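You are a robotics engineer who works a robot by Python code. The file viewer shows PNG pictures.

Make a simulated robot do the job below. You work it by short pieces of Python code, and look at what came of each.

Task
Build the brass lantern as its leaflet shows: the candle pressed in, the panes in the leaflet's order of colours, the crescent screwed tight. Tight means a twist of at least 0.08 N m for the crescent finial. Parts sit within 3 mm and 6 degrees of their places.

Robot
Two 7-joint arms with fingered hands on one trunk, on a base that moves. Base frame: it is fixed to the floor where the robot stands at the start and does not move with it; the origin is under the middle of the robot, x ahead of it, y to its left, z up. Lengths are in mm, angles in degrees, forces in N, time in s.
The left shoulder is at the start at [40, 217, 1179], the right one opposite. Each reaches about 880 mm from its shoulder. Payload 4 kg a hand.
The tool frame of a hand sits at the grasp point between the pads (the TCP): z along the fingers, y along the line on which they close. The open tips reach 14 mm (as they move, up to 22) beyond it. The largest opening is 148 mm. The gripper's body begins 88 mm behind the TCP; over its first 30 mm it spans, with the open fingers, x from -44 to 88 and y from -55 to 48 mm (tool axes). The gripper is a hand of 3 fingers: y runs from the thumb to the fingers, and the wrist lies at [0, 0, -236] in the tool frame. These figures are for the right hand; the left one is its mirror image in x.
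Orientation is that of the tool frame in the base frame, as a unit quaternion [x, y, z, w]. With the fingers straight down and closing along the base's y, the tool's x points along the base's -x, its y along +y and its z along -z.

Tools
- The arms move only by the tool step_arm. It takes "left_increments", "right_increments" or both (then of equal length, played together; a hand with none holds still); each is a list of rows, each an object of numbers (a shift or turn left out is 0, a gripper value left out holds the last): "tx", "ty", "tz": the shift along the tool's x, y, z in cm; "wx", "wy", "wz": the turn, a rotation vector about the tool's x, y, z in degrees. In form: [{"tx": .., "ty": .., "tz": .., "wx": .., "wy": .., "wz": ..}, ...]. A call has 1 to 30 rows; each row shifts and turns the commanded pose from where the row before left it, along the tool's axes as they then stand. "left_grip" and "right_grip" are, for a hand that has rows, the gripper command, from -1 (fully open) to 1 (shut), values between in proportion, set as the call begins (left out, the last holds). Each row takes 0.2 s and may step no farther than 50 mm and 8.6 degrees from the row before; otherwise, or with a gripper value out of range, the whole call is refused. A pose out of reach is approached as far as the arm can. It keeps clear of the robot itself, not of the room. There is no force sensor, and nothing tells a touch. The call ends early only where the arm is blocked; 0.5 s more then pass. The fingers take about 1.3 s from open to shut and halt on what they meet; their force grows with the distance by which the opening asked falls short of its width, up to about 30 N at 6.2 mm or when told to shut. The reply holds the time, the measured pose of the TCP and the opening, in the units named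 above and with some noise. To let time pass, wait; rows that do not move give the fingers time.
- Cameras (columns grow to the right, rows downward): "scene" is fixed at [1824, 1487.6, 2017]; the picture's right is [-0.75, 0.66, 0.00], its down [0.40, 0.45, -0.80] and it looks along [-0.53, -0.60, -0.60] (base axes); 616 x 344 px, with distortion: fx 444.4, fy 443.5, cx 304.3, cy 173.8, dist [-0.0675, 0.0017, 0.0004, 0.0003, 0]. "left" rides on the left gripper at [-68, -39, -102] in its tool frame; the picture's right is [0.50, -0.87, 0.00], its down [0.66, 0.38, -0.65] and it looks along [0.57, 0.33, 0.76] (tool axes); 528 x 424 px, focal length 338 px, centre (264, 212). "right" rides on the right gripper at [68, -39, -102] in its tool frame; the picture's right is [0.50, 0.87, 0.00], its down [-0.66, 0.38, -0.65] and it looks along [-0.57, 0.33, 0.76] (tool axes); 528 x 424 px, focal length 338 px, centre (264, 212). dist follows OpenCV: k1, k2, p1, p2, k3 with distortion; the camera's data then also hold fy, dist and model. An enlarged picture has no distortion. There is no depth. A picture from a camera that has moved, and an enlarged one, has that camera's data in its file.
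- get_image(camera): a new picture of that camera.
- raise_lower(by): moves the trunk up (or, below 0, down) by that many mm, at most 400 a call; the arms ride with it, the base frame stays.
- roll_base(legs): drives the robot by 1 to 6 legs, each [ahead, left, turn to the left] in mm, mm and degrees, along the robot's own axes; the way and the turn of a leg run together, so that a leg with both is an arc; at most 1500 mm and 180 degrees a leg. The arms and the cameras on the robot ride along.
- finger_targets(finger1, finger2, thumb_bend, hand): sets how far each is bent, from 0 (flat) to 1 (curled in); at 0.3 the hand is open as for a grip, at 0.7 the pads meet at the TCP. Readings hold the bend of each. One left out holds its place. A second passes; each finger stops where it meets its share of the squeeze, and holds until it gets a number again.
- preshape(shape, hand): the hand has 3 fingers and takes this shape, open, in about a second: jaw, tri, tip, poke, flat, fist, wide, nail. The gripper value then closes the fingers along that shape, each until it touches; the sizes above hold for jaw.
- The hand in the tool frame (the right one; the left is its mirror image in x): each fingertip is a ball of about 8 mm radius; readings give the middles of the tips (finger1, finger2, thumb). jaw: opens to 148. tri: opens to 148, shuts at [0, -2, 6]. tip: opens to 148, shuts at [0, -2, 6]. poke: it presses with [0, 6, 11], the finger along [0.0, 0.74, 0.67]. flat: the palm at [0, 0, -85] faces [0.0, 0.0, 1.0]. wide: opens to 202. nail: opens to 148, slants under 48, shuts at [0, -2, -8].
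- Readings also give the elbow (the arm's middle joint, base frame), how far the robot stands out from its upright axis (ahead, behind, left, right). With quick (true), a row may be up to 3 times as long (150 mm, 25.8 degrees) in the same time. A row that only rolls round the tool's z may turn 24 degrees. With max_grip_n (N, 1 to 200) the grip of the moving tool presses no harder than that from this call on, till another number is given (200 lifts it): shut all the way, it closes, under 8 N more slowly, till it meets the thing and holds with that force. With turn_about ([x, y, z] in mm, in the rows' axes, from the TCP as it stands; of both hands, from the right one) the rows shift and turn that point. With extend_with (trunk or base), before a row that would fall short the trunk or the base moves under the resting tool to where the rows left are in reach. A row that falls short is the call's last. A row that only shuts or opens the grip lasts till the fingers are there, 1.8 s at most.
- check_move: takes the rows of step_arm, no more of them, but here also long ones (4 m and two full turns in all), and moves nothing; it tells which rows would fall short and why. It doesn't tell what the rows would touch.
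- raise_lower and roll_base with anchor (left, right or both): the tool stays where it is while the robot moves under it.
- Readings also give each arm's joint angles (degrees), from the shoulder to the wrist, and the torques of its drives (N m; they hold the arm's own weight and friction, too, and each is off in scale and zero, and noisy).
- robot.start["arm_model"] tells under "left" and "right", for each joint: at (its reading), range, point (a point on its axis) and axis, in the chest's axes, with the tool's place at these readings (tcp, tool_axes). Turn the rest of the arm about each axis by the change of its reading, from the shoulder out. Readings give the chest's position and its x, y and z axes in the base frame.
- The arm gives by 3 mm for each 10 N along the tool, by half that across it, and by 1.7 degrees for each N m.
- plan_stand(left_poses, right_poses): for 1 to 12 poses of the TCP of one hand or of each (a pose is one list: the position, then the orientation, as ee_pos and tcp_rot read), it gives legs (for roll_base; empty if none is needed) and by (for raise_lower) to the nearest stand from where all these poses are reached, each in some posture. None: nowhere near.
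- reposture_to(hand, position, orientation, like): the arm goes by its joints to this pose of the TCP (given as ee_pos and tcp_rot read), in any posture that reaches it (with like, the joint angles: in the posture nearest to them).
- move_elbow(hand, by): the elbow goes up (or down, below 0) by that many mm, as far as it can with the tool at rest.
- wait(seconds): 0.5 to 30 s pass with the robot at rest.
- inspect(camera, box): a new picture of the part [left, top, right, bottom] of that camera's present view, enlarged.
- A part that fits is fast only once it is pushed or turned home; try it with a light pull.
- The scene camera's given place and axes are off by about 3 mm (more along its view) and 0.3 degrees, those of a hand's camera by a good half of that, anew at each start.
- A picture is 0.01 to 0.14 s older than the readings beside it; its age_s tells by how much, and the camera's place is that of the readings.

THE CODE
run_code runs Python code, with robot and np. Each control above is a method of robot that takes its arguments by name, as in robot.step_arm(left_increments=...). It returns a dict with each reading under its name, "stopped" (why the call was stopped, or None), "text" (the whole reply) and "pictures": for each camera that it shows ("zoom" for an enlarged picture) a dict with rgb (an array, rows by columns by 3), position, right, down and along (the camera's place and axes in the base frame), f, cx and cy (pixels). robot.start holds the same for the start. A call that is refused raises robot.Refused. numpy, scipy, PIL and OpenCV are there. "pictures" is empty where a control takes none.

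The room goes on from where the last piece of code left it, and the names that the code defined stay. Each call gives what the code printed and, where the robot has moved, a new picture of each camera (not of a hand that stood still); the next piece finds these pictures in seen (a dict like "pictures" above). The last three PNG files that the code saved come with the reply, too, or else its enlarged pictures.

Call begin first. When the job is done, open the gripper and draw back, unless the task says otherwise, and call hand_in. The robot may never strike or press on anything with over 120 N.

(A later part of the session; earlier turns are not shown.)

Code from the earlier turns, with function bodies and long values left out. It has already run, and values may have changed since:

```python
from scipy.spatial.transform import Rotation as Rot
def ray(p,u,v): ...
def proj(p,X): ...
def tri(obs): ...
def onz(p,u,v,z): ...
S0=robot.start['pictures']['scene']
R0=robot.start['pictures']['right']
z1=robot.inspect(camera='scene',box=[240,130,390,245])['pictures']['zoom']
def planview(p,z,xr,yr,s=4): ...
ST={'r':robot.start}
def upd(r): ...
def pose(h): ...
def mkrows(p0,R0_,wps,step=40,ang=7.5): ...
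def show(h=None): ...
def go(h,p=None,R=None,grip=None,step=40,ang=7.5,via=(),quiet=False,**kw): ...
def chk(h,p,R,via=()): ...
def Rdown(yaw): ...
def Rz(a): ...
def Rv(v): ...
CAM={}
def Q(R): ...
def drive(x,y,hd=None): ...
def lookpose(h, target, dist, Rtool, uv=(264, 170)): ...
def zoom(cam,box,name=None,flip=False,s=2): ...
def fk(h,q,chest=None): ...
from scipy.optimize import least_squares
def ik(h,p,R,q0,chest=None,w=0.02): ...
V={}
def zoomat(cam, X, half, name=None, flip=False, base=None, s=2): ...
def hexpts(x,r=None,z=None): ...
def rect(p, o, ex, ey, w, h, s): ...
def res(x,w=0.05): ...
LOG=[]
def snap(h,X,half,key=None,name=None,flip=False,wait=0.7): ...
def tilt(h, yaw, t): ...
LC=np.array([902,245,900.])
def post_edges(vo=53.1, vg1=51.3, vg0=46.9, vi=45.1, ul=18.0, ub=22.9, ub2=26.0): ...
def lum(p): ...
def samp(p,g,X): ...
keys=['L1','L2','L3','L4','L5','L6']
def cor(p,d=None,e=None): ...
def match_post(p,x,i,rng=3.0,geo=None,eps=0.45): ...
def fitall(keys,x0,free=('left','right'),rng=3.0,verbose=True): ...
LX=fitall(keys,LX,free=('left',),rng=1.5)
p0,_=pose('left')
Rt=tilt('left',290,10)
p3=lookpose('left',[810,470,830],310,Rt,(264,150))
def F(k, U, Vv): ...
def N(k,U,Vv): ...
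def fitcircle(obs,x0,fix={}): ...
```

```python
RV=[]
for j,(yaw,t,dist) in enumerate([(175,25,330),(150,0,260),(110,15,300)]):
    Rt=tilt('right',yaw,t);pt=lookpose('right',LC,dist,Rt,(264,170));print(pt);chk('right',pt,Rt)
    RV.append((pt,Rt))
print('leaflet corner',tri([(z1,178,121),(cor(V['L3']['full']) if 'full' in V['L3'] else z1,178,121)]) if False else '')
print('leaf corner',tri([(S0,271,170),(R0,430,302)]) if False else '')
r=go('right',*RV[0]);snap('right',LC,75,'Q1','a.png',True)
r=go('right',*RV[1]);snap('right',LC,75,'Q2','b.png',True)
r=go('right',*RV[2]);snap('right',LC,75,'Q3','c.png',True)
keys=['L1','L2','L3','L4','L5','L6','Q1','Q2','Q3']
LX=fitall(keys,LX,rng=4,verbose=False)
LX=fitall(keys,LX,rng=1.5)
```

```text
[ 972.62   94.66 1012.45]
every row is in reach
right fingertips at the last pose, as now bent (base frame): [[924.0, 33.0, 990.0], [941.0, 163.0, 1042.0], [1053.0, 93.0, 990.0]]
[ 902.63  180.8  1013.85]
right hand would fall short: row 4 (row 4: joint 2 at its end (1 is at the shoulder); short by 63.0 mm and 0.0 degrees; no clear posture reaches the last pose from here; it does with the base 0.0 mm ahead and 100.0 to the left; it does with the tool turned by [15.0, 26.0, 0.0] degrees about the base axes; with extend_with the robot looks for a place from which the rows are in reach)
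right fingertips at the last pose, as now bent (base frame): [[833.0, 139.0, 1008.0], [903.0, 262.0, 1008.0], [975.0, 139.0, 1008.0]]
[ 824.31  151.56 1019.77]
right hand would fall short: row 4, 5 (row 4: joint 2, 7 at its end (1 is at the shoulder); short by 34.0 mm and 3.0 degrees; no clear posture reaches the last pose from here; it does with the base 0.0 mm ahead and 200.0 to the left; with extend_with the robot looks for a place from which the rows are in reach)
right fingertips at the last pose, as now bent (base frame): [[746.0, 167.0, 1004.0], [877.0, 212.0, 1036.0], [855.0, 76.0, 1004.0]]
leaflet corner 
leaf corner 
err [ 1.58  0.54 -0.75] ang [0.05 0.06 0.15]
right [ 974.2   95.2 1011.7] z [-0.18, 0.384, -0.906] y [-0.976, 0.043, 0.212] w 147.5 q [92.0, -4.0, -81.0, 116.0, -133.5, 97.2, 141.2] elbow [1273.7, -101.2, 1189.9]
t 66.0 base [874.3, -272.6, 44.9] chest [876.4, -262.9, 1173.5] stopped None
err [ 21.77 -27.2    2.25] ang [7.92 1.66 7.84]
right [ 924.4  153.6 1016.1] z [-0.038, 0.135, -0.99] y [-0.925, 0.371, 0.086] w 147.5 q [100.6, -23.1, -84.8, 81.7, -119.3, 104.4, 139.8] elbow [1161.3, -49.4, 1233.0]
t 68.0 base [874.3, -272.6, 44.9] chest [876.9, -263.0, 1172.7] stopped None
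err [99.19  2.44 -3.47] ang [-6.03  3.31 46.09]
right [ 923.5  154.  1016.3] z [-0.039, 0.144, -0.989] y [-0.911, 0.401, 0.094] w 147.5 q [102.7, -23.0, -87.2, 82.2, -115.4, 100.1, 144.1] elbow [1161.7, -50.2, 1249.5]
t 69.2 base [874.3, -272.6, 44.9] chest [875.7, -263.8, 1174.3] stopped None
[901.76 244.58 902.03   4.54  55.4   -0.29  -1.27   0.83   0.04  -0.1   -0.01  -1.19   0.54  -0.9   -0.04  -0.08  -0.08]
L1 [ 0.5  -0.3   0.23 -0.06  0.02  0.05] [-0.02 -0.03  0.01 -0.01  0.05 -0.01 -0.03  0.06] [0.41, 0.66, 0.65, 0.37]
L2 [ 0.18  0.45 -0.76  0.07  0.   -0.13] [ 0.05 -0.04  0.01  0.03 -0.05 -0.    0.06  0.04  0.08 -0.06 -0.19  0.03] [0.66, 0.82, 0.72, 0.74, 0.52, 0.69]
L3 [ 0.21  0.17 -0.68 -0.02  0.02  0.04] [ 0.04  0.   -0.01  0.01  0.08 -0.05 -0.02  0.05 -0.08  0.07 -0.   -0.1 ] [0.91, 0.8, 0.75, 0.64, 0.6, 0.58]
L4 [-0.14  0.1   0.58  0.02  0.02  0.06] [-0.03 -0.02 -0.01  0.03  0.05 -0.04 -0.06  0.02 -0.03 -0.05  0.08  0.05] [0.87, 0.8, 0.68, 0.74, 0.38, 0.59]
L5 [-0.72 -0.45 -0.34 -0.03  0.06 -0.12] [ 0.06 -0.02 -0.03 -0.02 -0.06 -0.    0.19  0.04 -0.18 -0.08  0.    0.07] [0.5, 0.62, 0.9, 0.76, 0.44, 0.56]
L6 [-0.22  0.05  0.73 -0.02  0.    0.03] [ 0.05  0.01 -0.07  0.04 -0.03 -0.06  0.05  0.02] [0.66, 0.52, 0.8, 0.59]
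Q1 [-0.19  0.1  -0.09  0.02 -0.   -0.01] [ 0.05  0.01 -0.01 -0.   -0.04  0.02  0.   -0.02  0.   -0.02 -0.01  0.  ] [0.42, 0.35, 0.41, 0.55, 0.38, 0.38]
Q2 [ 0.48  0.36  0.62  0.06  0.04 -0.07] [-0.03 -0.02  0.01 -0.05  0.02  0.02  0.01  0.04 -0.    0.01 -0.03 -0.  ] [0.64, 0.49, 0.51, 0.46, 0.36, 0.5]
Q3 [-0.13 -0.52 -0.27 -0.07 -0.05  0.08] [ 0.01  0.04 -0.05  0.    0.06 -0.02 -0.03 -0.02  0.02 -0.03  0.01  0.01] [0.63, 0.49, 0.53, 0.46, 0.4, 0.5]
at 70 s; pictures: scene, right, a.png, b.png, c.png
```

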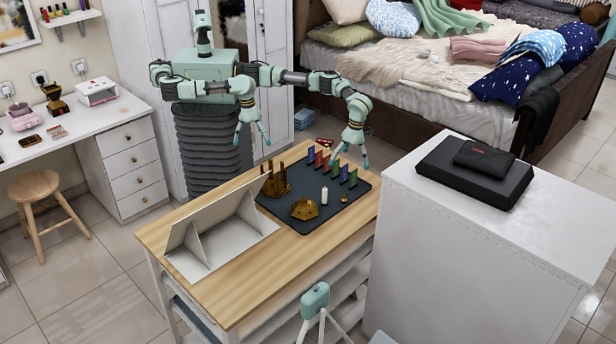

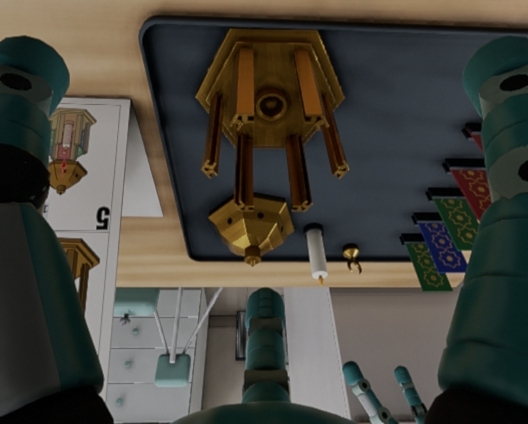

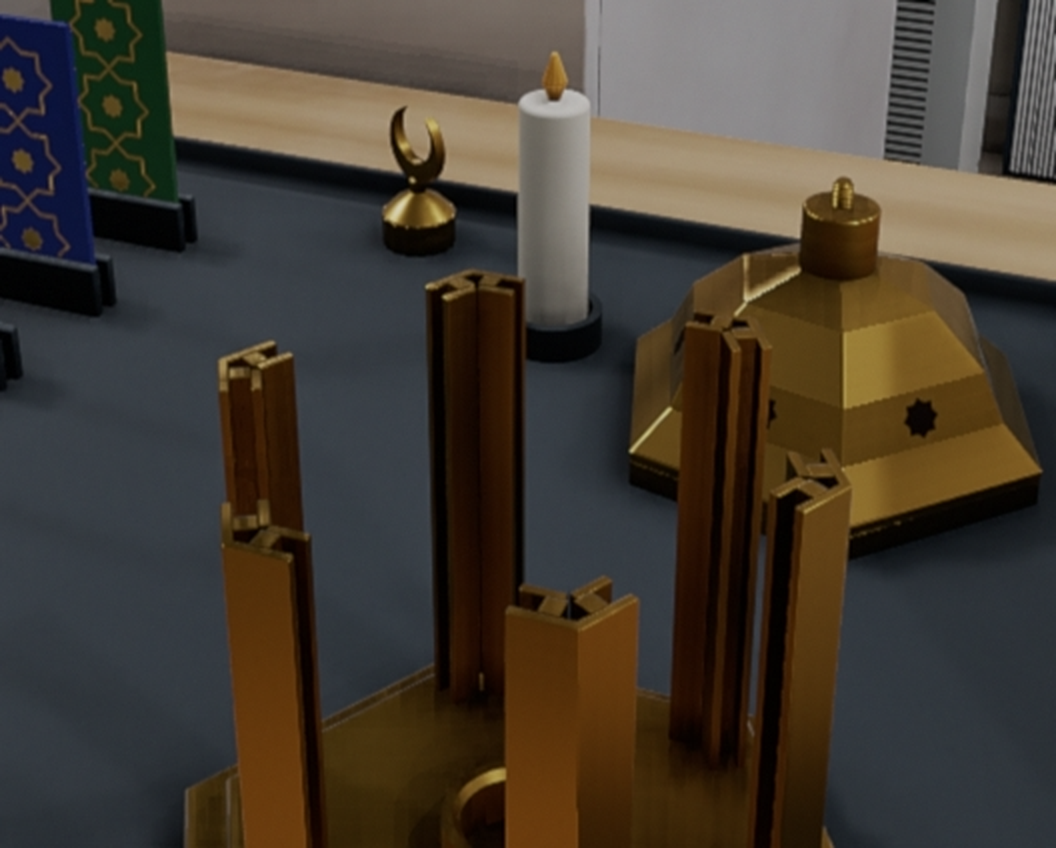

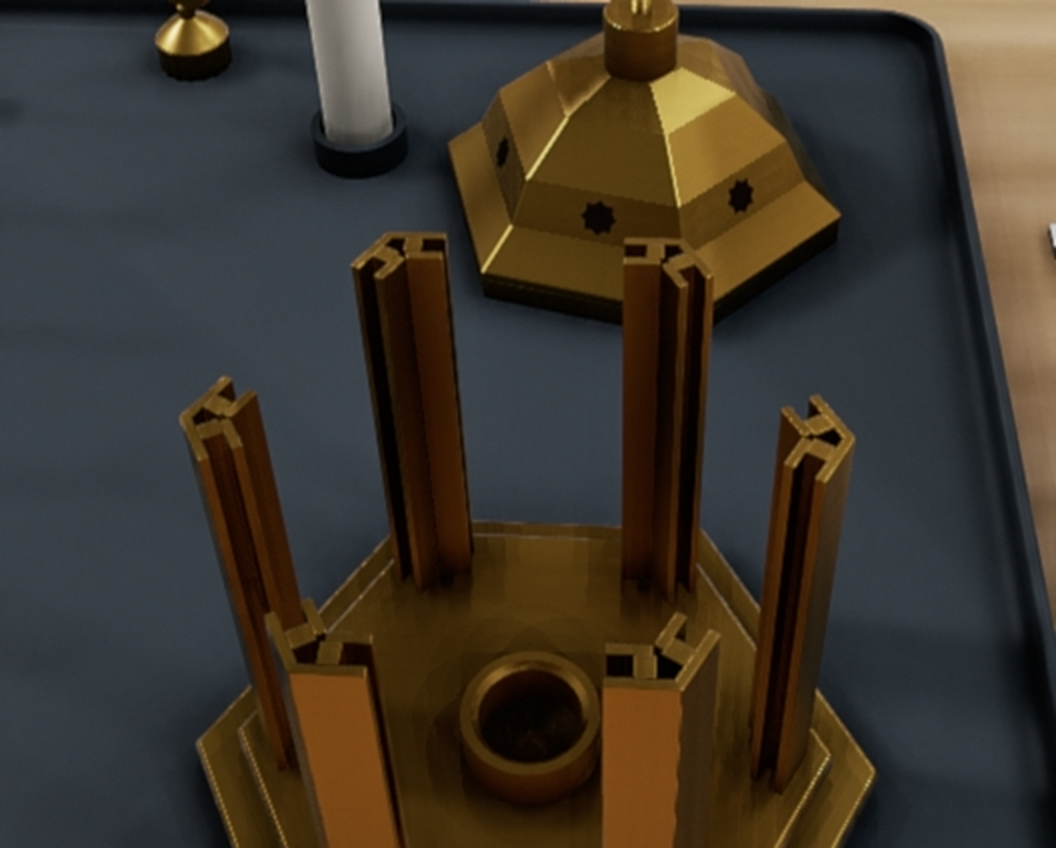

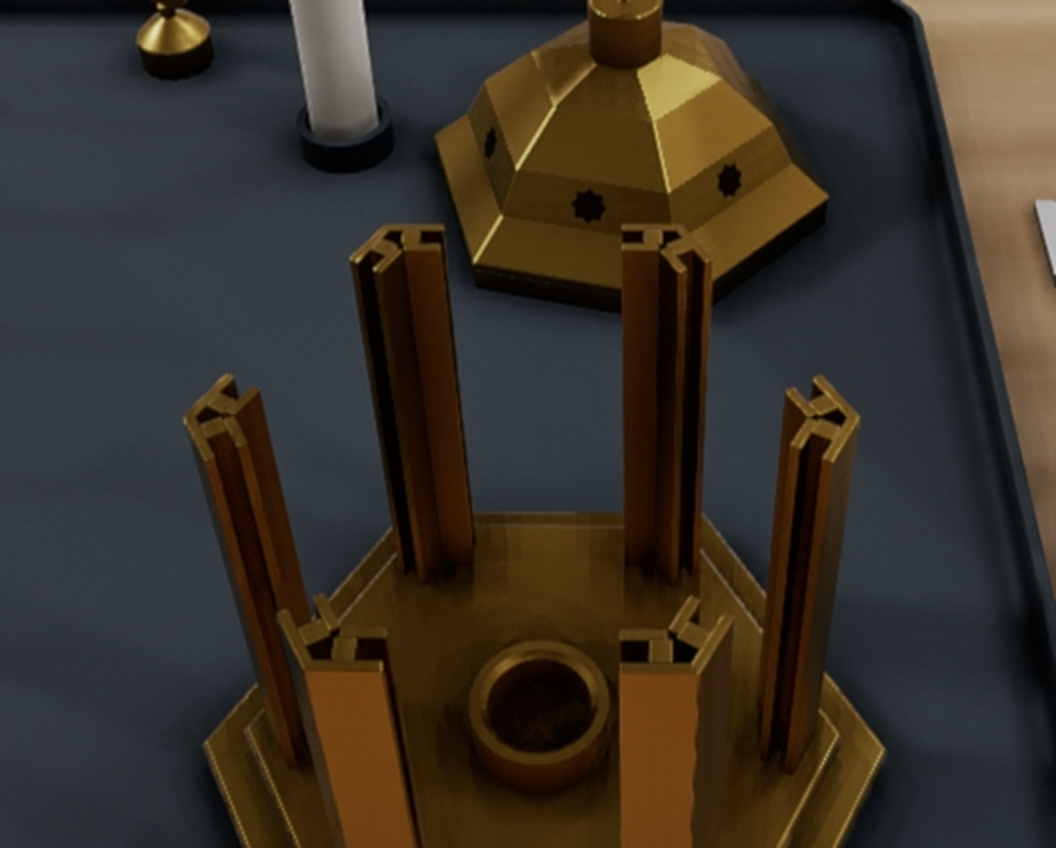

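```python
def ok(h,p,R,via=()):
    p0,R0_=pose(h)
    rows=mkrows(p0,R0_,list(via)+[(p,R)],100,20)
    t=robot.check_move(**{h+'_increments':rows})['text']
    if not t.startswith('every row'):print(t);return False
    return True
def sgo(h,p,R,via=(),**kw):
    if not ok(h,p,R,via):raise RuntimeError('not in reach')
    return go(h,p,R,via=via,**kw)
RVt=tilt('right',190,35);RVp=lookpose('right',LC,370,RVt,(264,170));print(RVp)
r=sgo('right',RVp,RVt,via=[([1020,60,1030],tilt('right',175,20))])
snap('right',LC-[0,0,30],100,'Q4','c.png',True)
Rt=tilt('left',150,0);p3=lookpose('left',[645,340,850],330,Rt,(264,150));print(p3)
r=sgo('left',p3,Rt,via=[([700,450,1020],Rdown(230))])
snap('left',[650,260,840],80,'P1a','a.png',True)
snap('left',[642,420,840],80,'P1b','b.png',True,wait=0)
```

```text
[1043.92   76.42  996.44]
err [ 1.68 -1.52  0.56] ang [-0.04 -0.44 -0.1 ]
right [1045.6   74.9  997. ] z [-0.361, 0.44, -0.822] y [-0.93, -0.24, 0.279] w 147.5 q [88.1, 15.6, -84.4, 123.0, -124.4, 74.9, 124.3] elbow [1360.8, -189.0, 1164.4]
t 72.0 base [874.3, -272.6, 44.9] chest [876.8, -263.1, 1174.0] stopped None
[ 722.83  384.88 1031.44]
err [ 0.87  0.32 -1.44] ang [0.26 0.02 0.  ]
left [ 723.7  385.2 1030. ] z [-0.0, 0.004, -1.0] y [-0.866, 0.5, 0.002] w 148.1 q [118.2, 87.5, -102.0, 96.6, -136.7, 133.7, -115.3] elbow [521.7, 195.6, 1192.5]
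t 77.2 base [874.3, -272.6, 44.9] chest [877.4, -265.1, 1175.2] stopped None
at 78 s; pictures: scene, right, left, c.png, a.png, b.png
```

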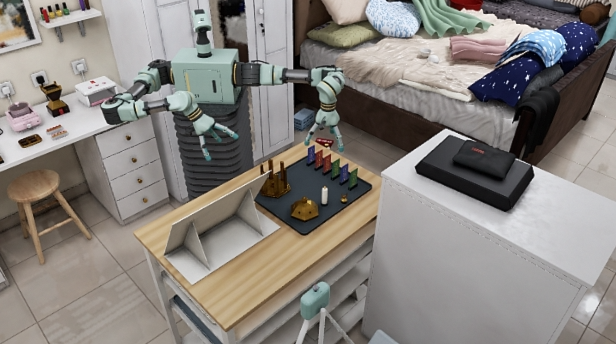

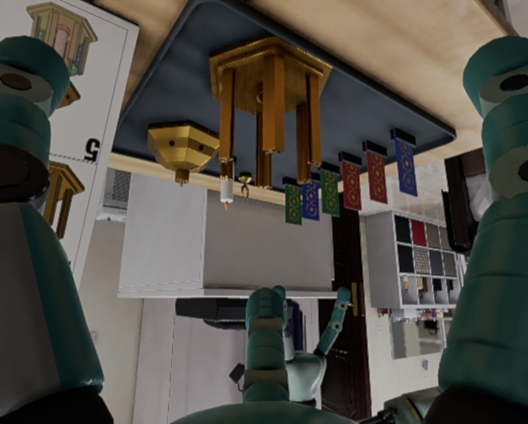

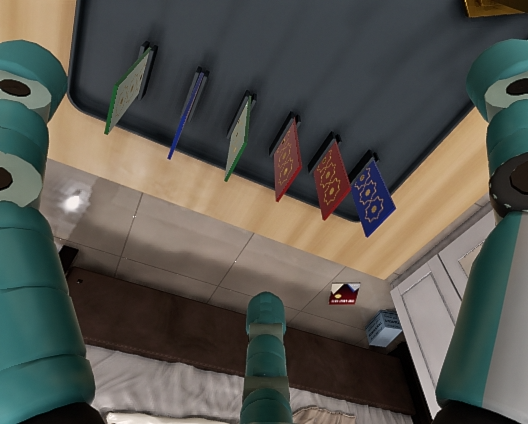

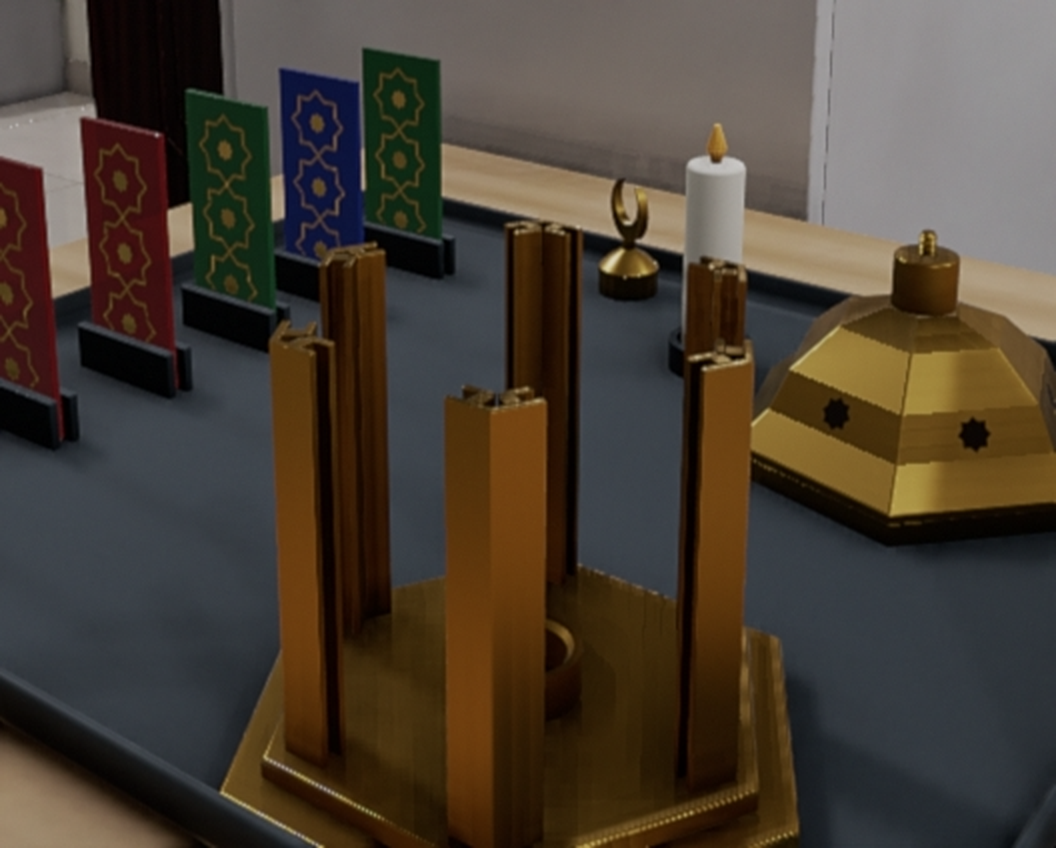

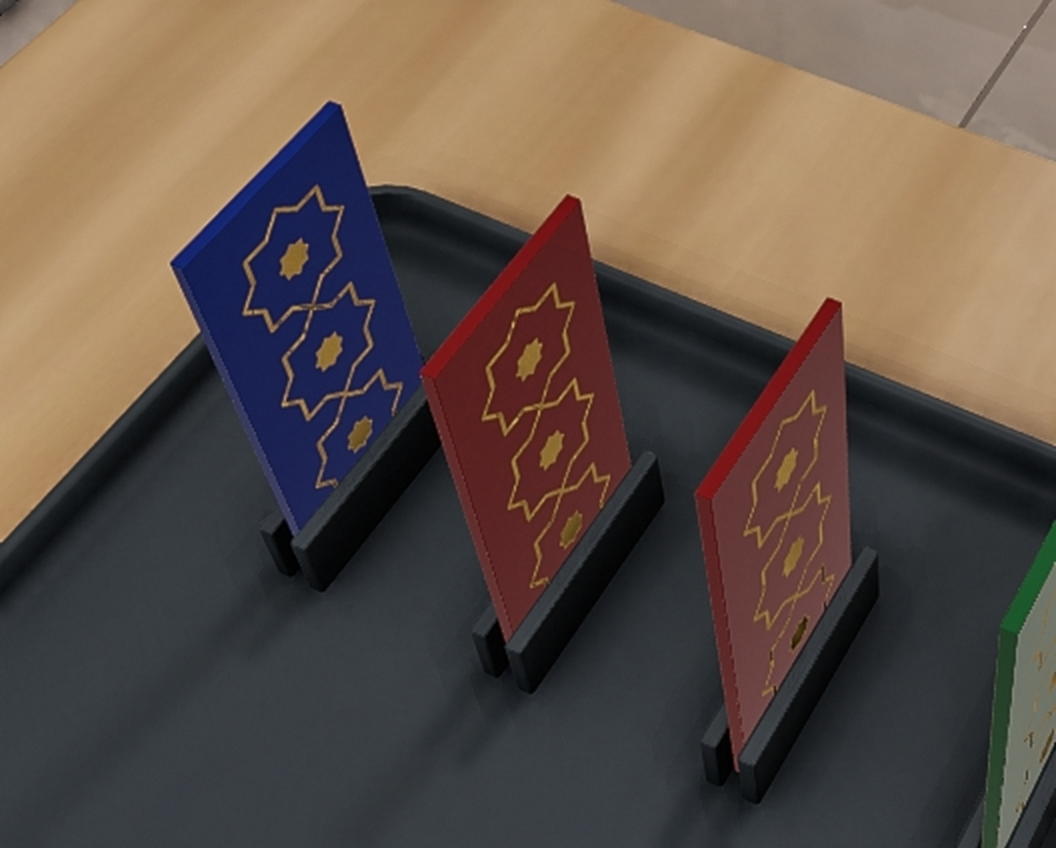

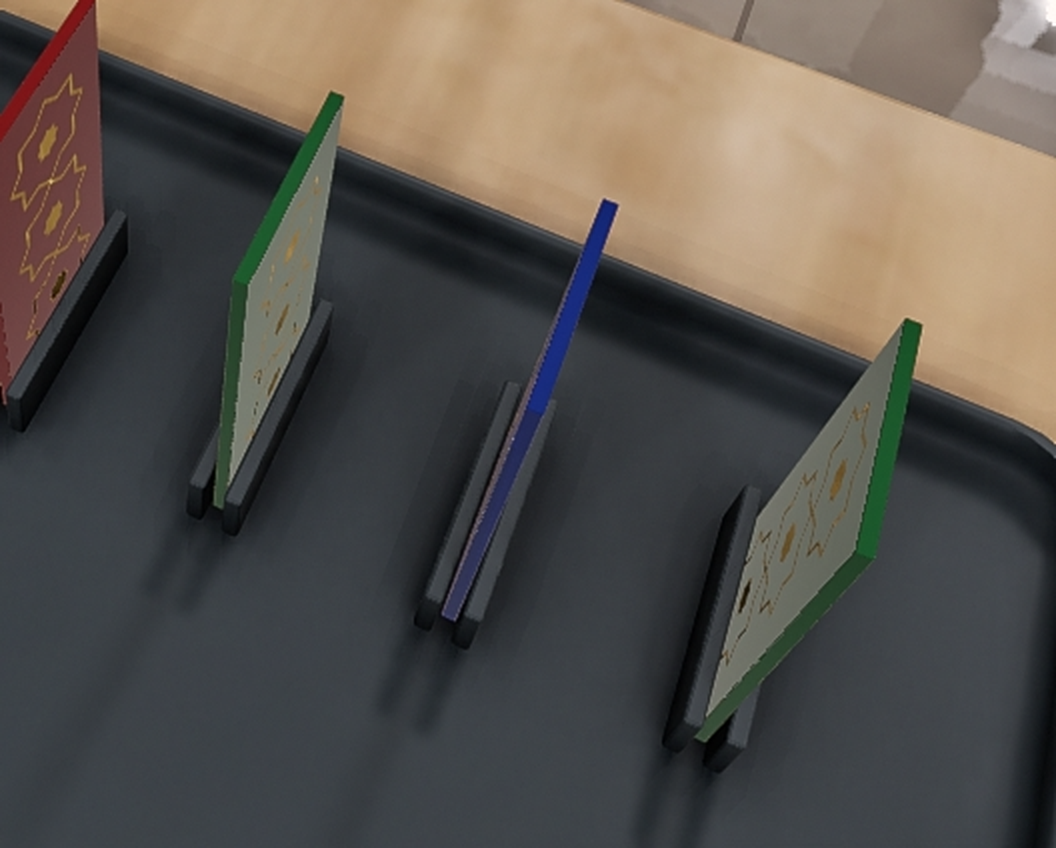

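```python
Rt=tilt('left',275,0);p3=lookpose('left',[645,340,850],330,Rt,(264,150));print(p3)
r=sgo('left',p3,Rt)
snap('left',[650,260,840],80,'P2a','a.png',True)
snap('left',[642,420,840],80,'P2b','b.png',True,wait=0)
```

```text
[ 563.6   378.01 1031.44]
err [0.4  0.49 0.66] ang [-0.23  0.1  -0.07]
left [ 564.   378.5 1032.1] z [-0.002, -0.004, -1.0] y [0.086, -0.996, 0.004] w 148.1 q [106.5, 103.0, -86.7, 89.0, -148.9, 140.8, -19.6] elbow [457.0, 132.8, 1181.9]
t 81.7 base [874.3, -272.6, 44.9] chest [876.7, -265.0, 1194.8] stopped None
at 82 s; pictures: scene, left, a.png, b.png
```

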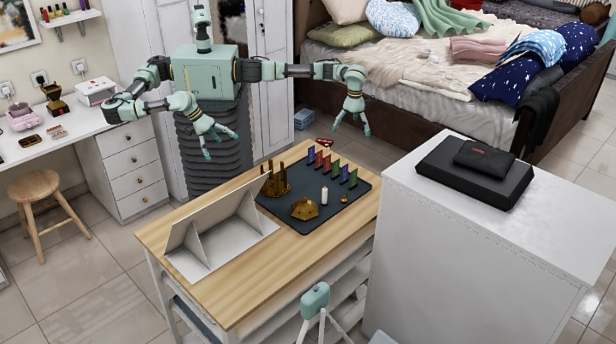

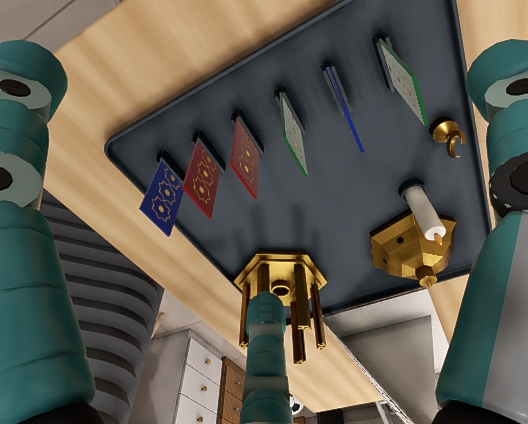

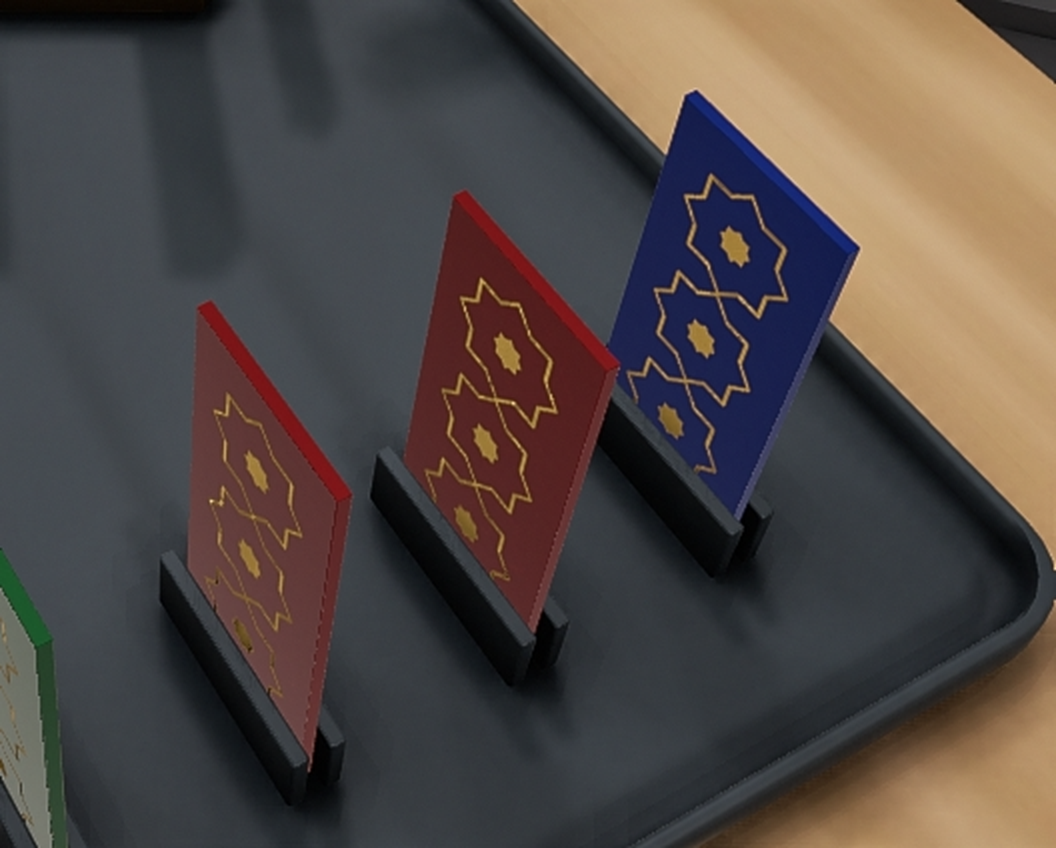

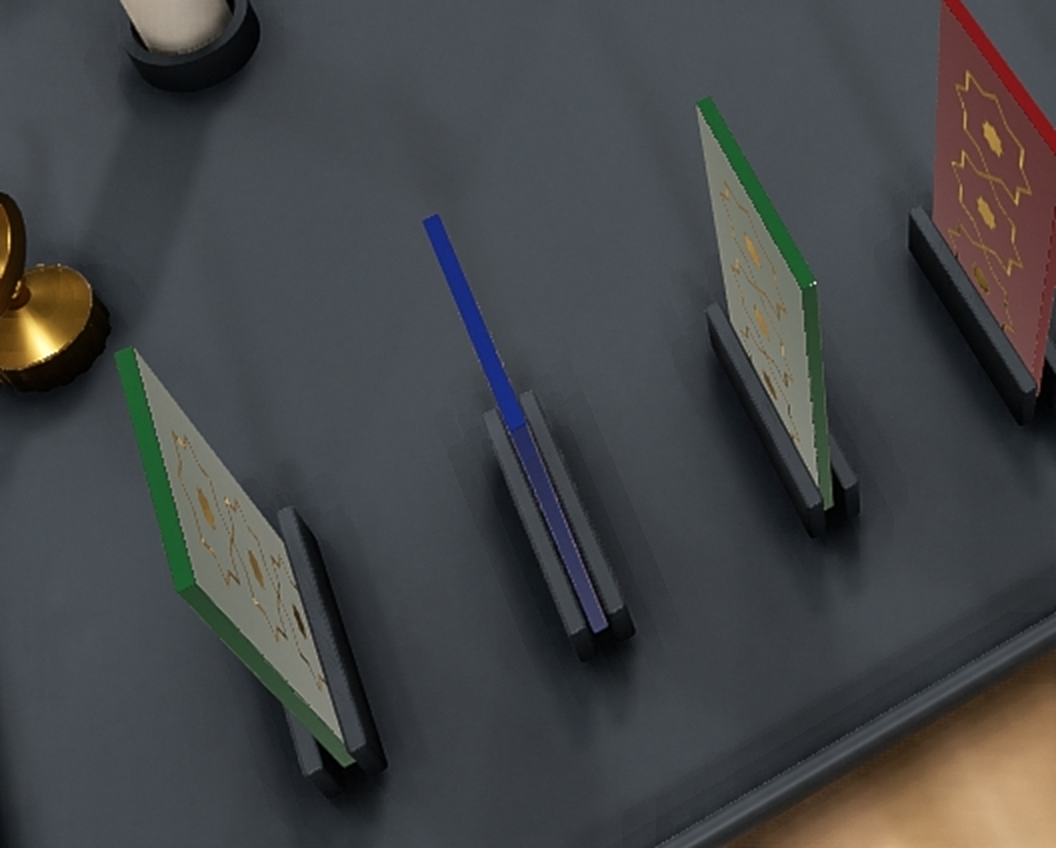

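```python
pts={0:[(('P1a',176,265),('P2a',691,92)),(('P1a',335,103),('P2a',855,250))],
1:[(('P1a',428,376),('P2a',460,194)),(('P1a',573,197),('P2a',613,368))],
2:[(('P1a',704,497),('P2a',204,305)),(('P1a',833,300),('P2a',344,498))],
3:[(('P1b',240,282),('P2b',703,100)),(('P1b',337,94),('P2b',810,288))],
4:[(('P1b',538,411),('P2b',431,217)),(('P1b',611,202),('P2b',518,427))],
5:[(('P1b',865,555),('P2b',124,350)),(('P1b',913,321),('P2b',185,587))]}
PANE={}
for i,(a,b) in pts.items():
    A,ea=tri([F(*x) for x in a]);B,eb=tri([F(*x) for x in b]);d=A-B
    PANE[i]=((A+B)/2,np.degrees(np.arctan2(d[1],d[0])))
    print(i,(A+B)/2,np.linalg.norm(d).round(2),PANE[i][1].round(2),ea[0].round(2),eb[0].round(2))
print('thick',np.linalg.norm(onz(*F('P1b',856,553),886)-onz(*F('P1b',875,557),886)),np.linalg.norm(onz(*F('P2b',175,590),886)-onz(*F('P2b',195,584),886)))
print('bottom',onz(*F('P1b',450,620),785.5),onz(*F('P2b',600,631),785.5),onz(*F('P1b',702,742),785.5))
```

```text
0 [654.22 213.07 883.63] 43.74 4.01 0.2 0.12
1 [650.81 265.03 883.28] 43.63 3.97 0.19 0.34
2 [647.5  317.02 883.18] 43.58 4.03 0.32 0.51
3 [644.   368.93 882.97] 43.92 3.81 0.46 0.48
4 [640.66 420.99 883.26] 43.63 3.95 0.22 0.45
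5 [637.33 472.84 883.22] 43.63 3.76 0.57 0.71
thick 2.747370359884997 2.8385088217623924
bottom [662.92 422.28 785.5 ] [618.36 420.28 785.5 ] [659.61 474.49 785.5 ]
at 82 s; pictures: none, as the robot has not moved
```

```python
r=sgo('left',[880,260,1000],Rdown(274.6),grip=0.35)
RVt=tilt('right',215,38);RVp=lookpose('right',[902,245,900],400,RVt,(264,170));print(RVp)
ok('right',RVp,RVt)
RVt=tilt('right',165,38);RVp=lookpose('right',[902,245,900],370,RVt,(264,170));print(RVp)
ok('right',RVp,RVt)
r=upd(robot.preshape(shape='tri',hand='left'));print(r['left_fingertips'],r['left_width'],r['left_bend'])
def grip(h,g,n=1,**kw):
    r=upd(robot.step_arm(**{h+'_increments':[{'tx':0}]*n,h+'_grip':g},**kw));print('w',r[h+'_width'],r[h+'_fingertips'],r[h+'_bend'],r['stopped']);return r
grip('left',0.35)
grip('left',0.7)
snap('right',[880,260,1010],90,None,'a.png',True);
```

```text
err [ 1.   0.3 -1.8] ang [0.33 0.36 0.1 ]
left [881.  260.3 998.2] z [-0.006, 0.006, -1.0] y [0.082, -0.997, -0.006] w 46.0 q [100.0, 73.6, -91.3, 122.8, -123.2, 117.7, 59.6] elbow [602.9, 245.2, 1206.6]
t 84.7 base [874.3, -272.6, 44.9] chest [877.6, -264.8, 1183.1] stopped None
[1131.95  138.1   994.21]
[960.58  27.65 984.78]
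[[-70.6, 41.2, 7.4], [70.7, 39.2, 7.1], [0.1, -80.6, 6.3]] 140.6 [0.3, 0.31, 0.32]
w 48.1 [[-27.4, 15.8, 5.4], [26.7, 15.7, 5.9], [0.3, -32.0, 5.7]] [0.57, 0.57, 0.57] None
w 19.0 [[-14.8, 7.4, 4.1], [13.7, 8.1, 5.1], [-0.7, -18.4, 5.5]] [0.66, 0.66, 0.65] None
at 90 s; pictures: scene, left, a.png
```

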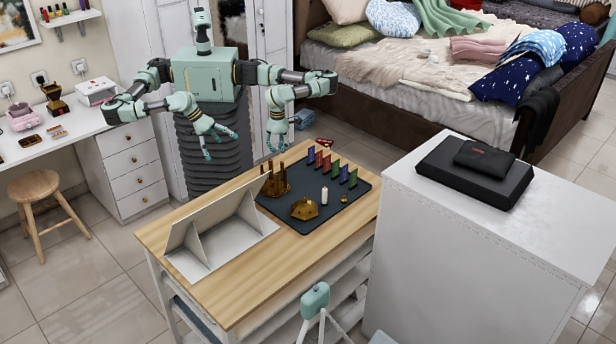

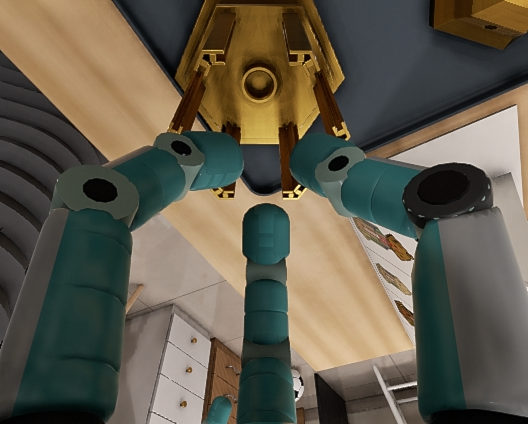

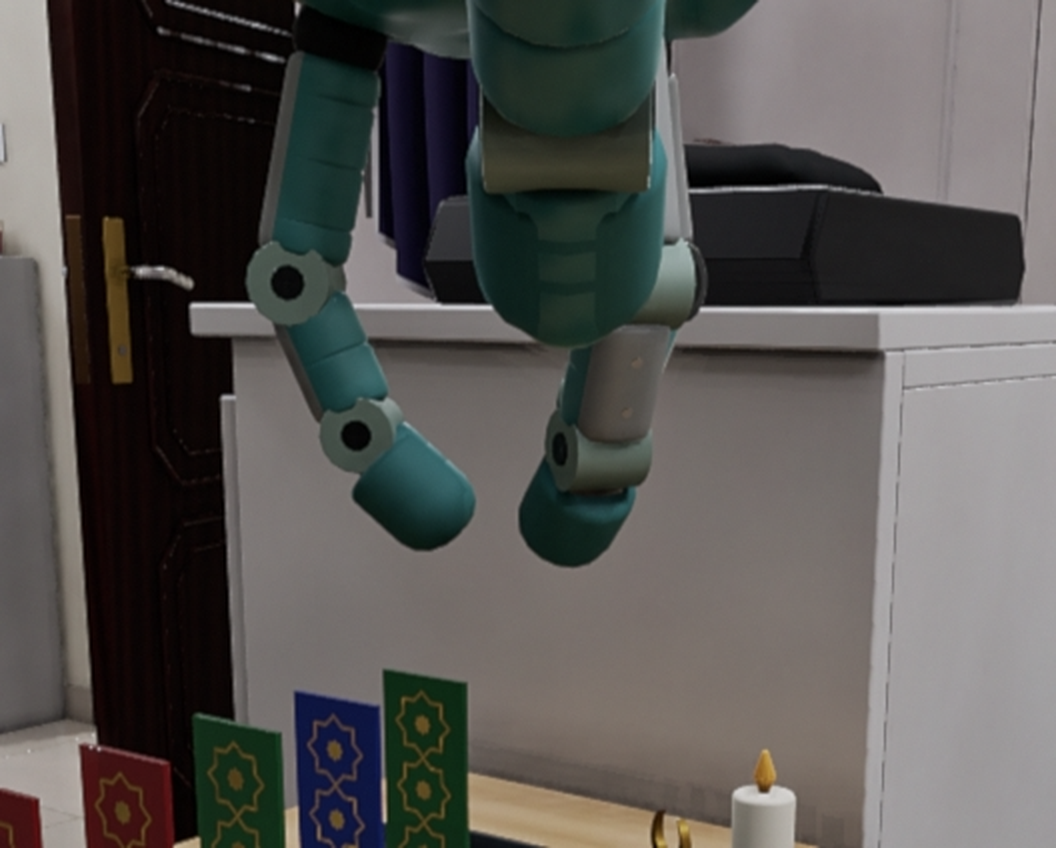

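```python
RVt=tilt('right',163,38);RVp=lookpose('right',[902,245,900],370,RVt,(264,150));print(RVp)
r=sgo('right',RVp,RVt)
CAN=np.array([809.1,469.3,866.4])
r=sgo('left',[CAN[0],CAN[1],920],Rdown(274.6),via=[([CAN[0],CAN[1],990],Rdown(274.6))],grip=0.35)
z=snap('left',CAN,45,None,'a.png',False)
z2=snap('right',CAN+[0,0,30],70,None,'b.png',True,wait=0)
print(ST['r']['left_fingertips'])
```

```text
[ 951.36   32.85 1004.85]
err [-1.56 -0.35  0.95] ang [-0.15  0.29  0.23]
right [ 949.8   32.5 1005.8] z [-0.144, 0.597, -0.789] y [-0.932, 0.187, 0.311] w 147.5 q [90.8, -6.3, -88.3, 139.9, -161.1, 108.2, 173.8] elbow [1262.2, -89.8, 1189.6]
t 91.4 base [874.3, -272.6, 44.9] chest [875.8, -263.7, 1184.0] stopped None
err [ 0.8  0.8 -0.7] ang [ 0.01 -0.23  0.1 ]
left [809.9 470.1 919.3] z [0.004, 0.0, -1.0] y [0.082, -0.997, 0.0] w 47.2 q [89.0, 70.1, -93.5, 72.7, -121.2, 103.0, 20.1] elbow [621.0, 255.4, 1179.8]
t 93.4 base [874.3, -272.6, 44.9] chest [877.4, -263.5, 1183.6] stopped None
[[-28.1, 16.3, 6.6], [27.4, 16.4, 5.4], [-0.4, -32.6, 5.5]]
at 94 s; pictures: scene, right, left, a.png, b.png
```

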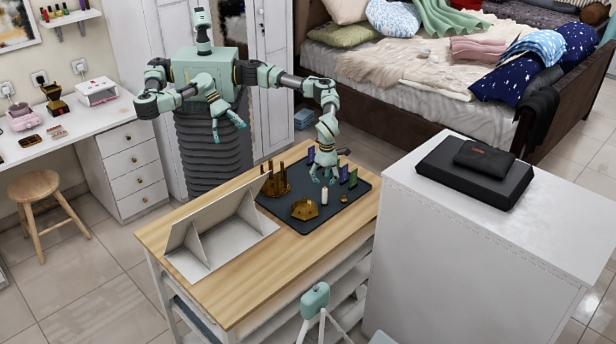

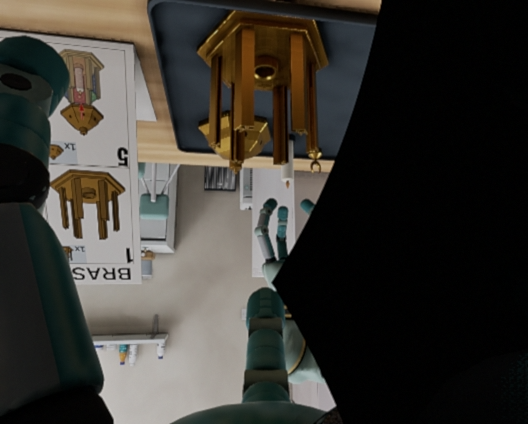

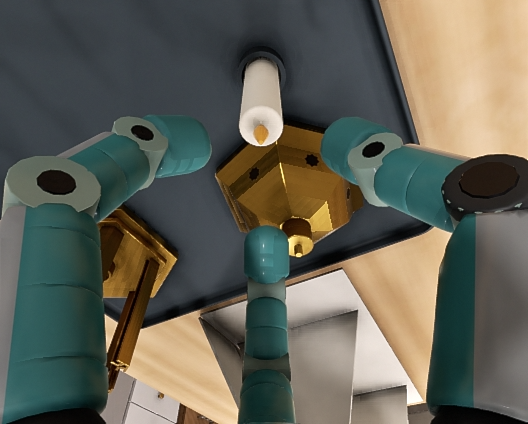

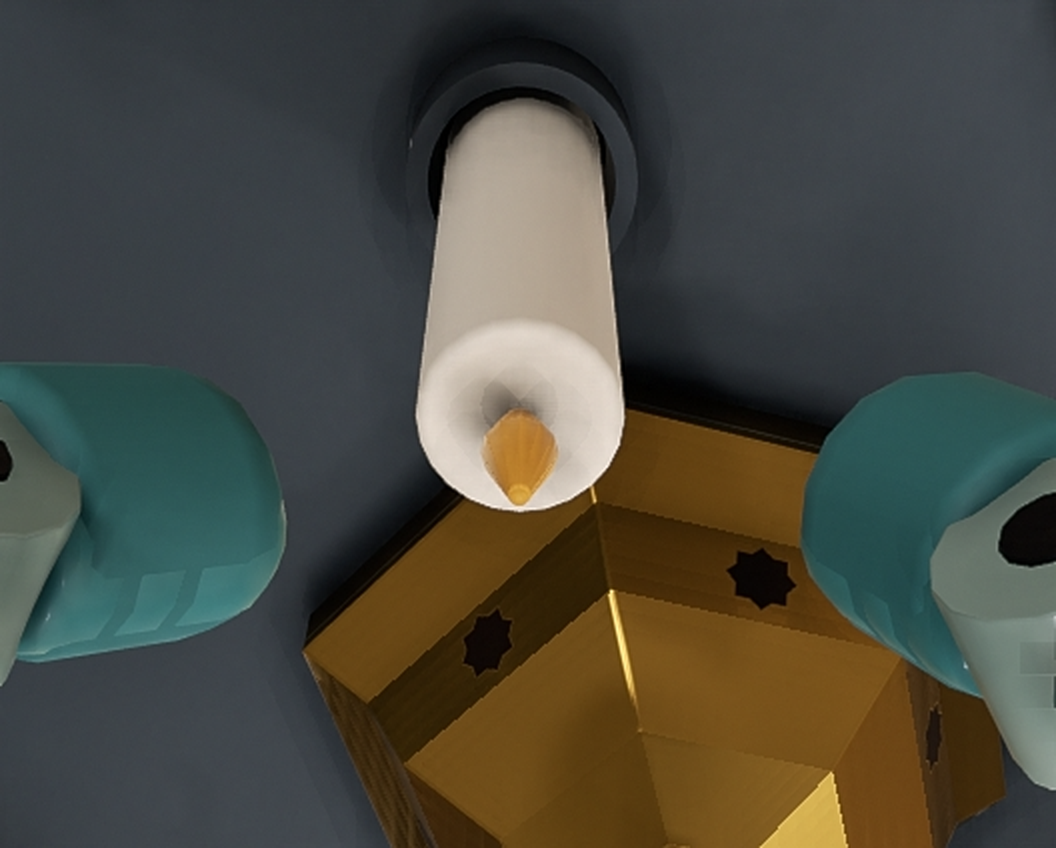

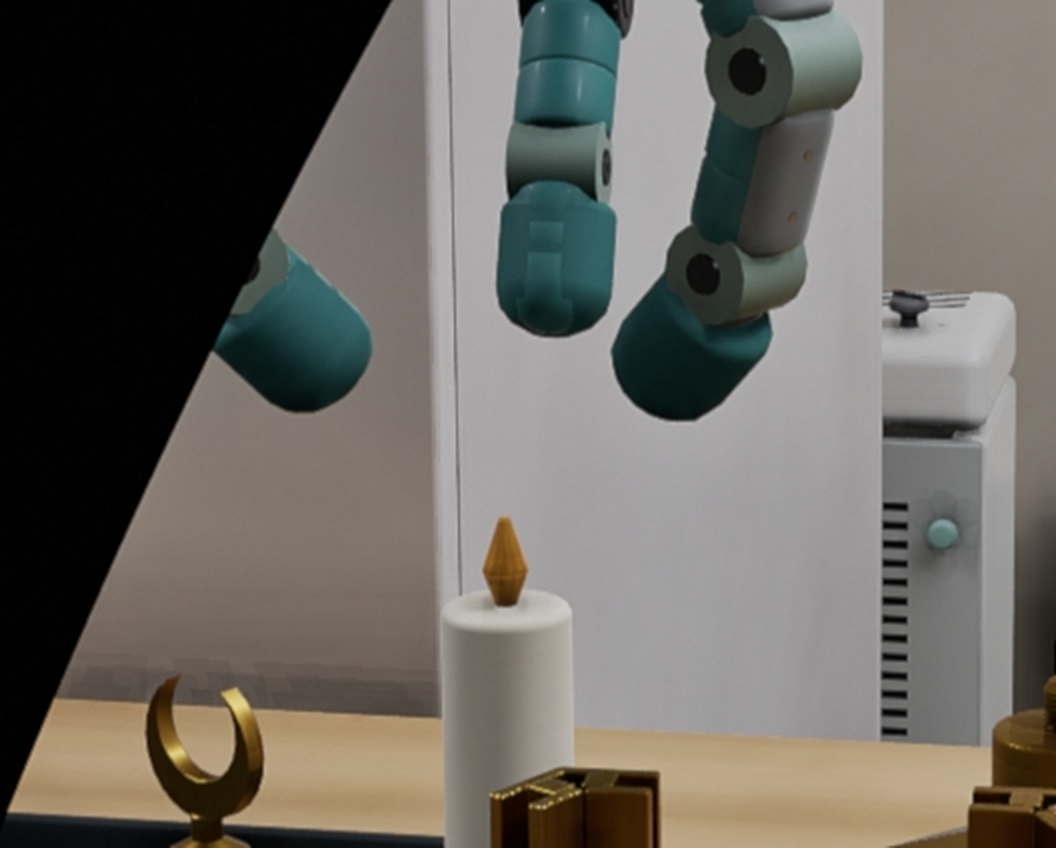

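```python
print(seen['right']['position'],ST['r']['right_joint torques'])
RVt=tilt('right',200,30);RVp=lookpose('right',[902,245,900],360,RVt,(264,150));print(RVp,RVp+RVt@CAM['right'][0])
r=sgo('right',RVp,RVt,via=[([1000,70,1010],tilt('right',175,30))])
print(ST['r']['right_joint torques'])
```

```text
[ 978.5  -88.2 1038.2] [14.64, 0.96, 6.45, -0.21, -0.58, -0.17, 0.04]
[1049.69  121.67 1029.19] [1141.57   43.69 1077.98]
err [-0.79  1.93  2.81] ang [ 0.08 -0.32  0.03]
right [1048.9  123.6 1032. ] z [-0.378, 0.323, -0.868] y [-0.89, -0.385, 0.244] w 147.5 q [89.8, 8.3, -79.6, 104.8, -112.9, 83.1, 97.8] elbow [1330.1, -153.2, 1188.0]
t 95.9 base [874.3, -272.6, 44.9] chest [877.5, -262.1, 1184.4] stopped None
[19.38, 1.12, 8.79, -0.35, -0.1, -0.34, 0.03]
at 96 s; pictures: scene, right
```

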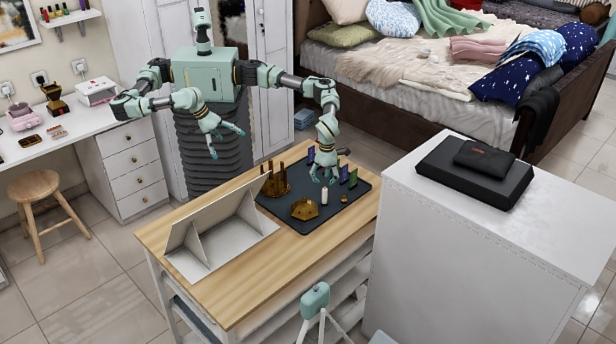

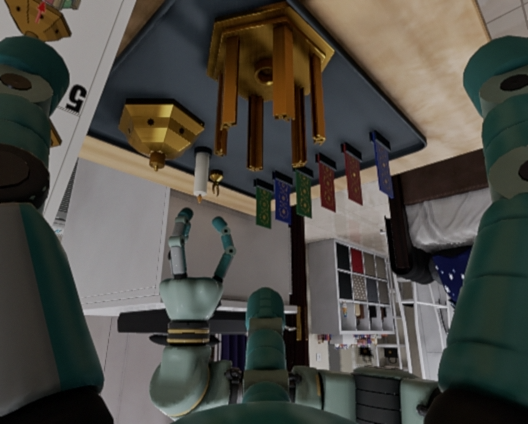

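```python
print(onz(cor(z),520/2,415/2,866.4))
RVp=lookpose('right',[902,245,900],410,RVt,(264,150));r=sgo('right',RVp,RVt,quiet=True)
Rc=Rdown(214.6)
r=sgo('left',[CAN[0],CAN[1],910],Rc)
r=sgo('left',[CAN[0],CAN[1],861],Rc,step=15)
z=snap('left',CAN-[0,0,10],40,None,'a.png',False)
z2=snap('right',CAN-[0,0,10],60,None,'b.png',True,wait=0)
def toolpose(p):
    # tool pose from a hand picture's given camera pose (nominal mount)
    cp,cR=NOM[p['cam']];Rc_=np.stack([p['right'],p['down'],p['along']],1)
    R=Rc_@cR.T;U,_,Vt=np.linalg.svd(R);R=U@Vt
    return p['position']-R@cp,R
NOM={}
for h in ['left','right']:
    L=[l for l in LOG if l[0]==h]
    cp=np.array([R.T@(c-p) for _,(p,R),c,cR in L]);Rm=Rot.from_matrix([R.T@cR for _,(p,R),c,cR in L]).mean()
    NOM[h]=(cp.mean(0),Rm.as_matrix());print(h,len(L),cp.mean(0),cp.std(0),NOM[h][1].round(4).tolist())
print(toolpose(z)[0],pose('left')[0],ST['r']['left_fingertips'])
```

```text
[806.38 469.01 866.4 ]
err [-0.1 -1.   1.5] ang [-0.25  0.26 -0.04]
left [809.  468.3 911.5] z [-0.005, -0.004, -1.0] y [-0.823, -0.567, 0.006] w 47.2 q [91.0, 69.9, -98.0, 72.8, -118.7, 100.5, -38.8] elbow [622.2, 256.1, 1181.8]
t 98.9 base [874.3, -272.6, 44.9] chest [878.3, -263.6, 1184.4] stopped None
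err [-0.8  0.   1.7] ang [0.   0.   0.02]
left [808.3 469.3 862.7] z [0.0, -0.0, -1.0] y [-0.823, -0.568, 0.0] w 47.2 q [83.3, 68.9, -96.5, 70.9, -115.4, 91.7, -35.8] elbow [630.1, 256.5, 1166.3]
t 100.3 base [874.3, -272.6, 44.9] chest [878.4, -263.6, 1184.4] stopped None
left 9 [ -67.88  -39.41 -102.4 ] [0.97 0.65 0.93] [[0.4998, 0.6551, 0.5665], [-0.8661, 0.3782, 0.3268], [-0.0001, -0.6541, 0.7564]]
right 5 [  67.31  -38.76 -102.02] [1.1  0.68 0.64] [[0.5002, -0.6548, -0.5666], [0.8659, 0.3781, 0.3274], [-0.0001, -0.6544, 0.7562]]
[808.18 469.4  861.61] [808.1 469.6 862.7] [[-28.1, 16.3, 6.6], [27.4, 16.4, 5.4], [-0.4, -32.6, 5.5]]
at 101 s; pictures: scene, right, left, a.png, b.png
```

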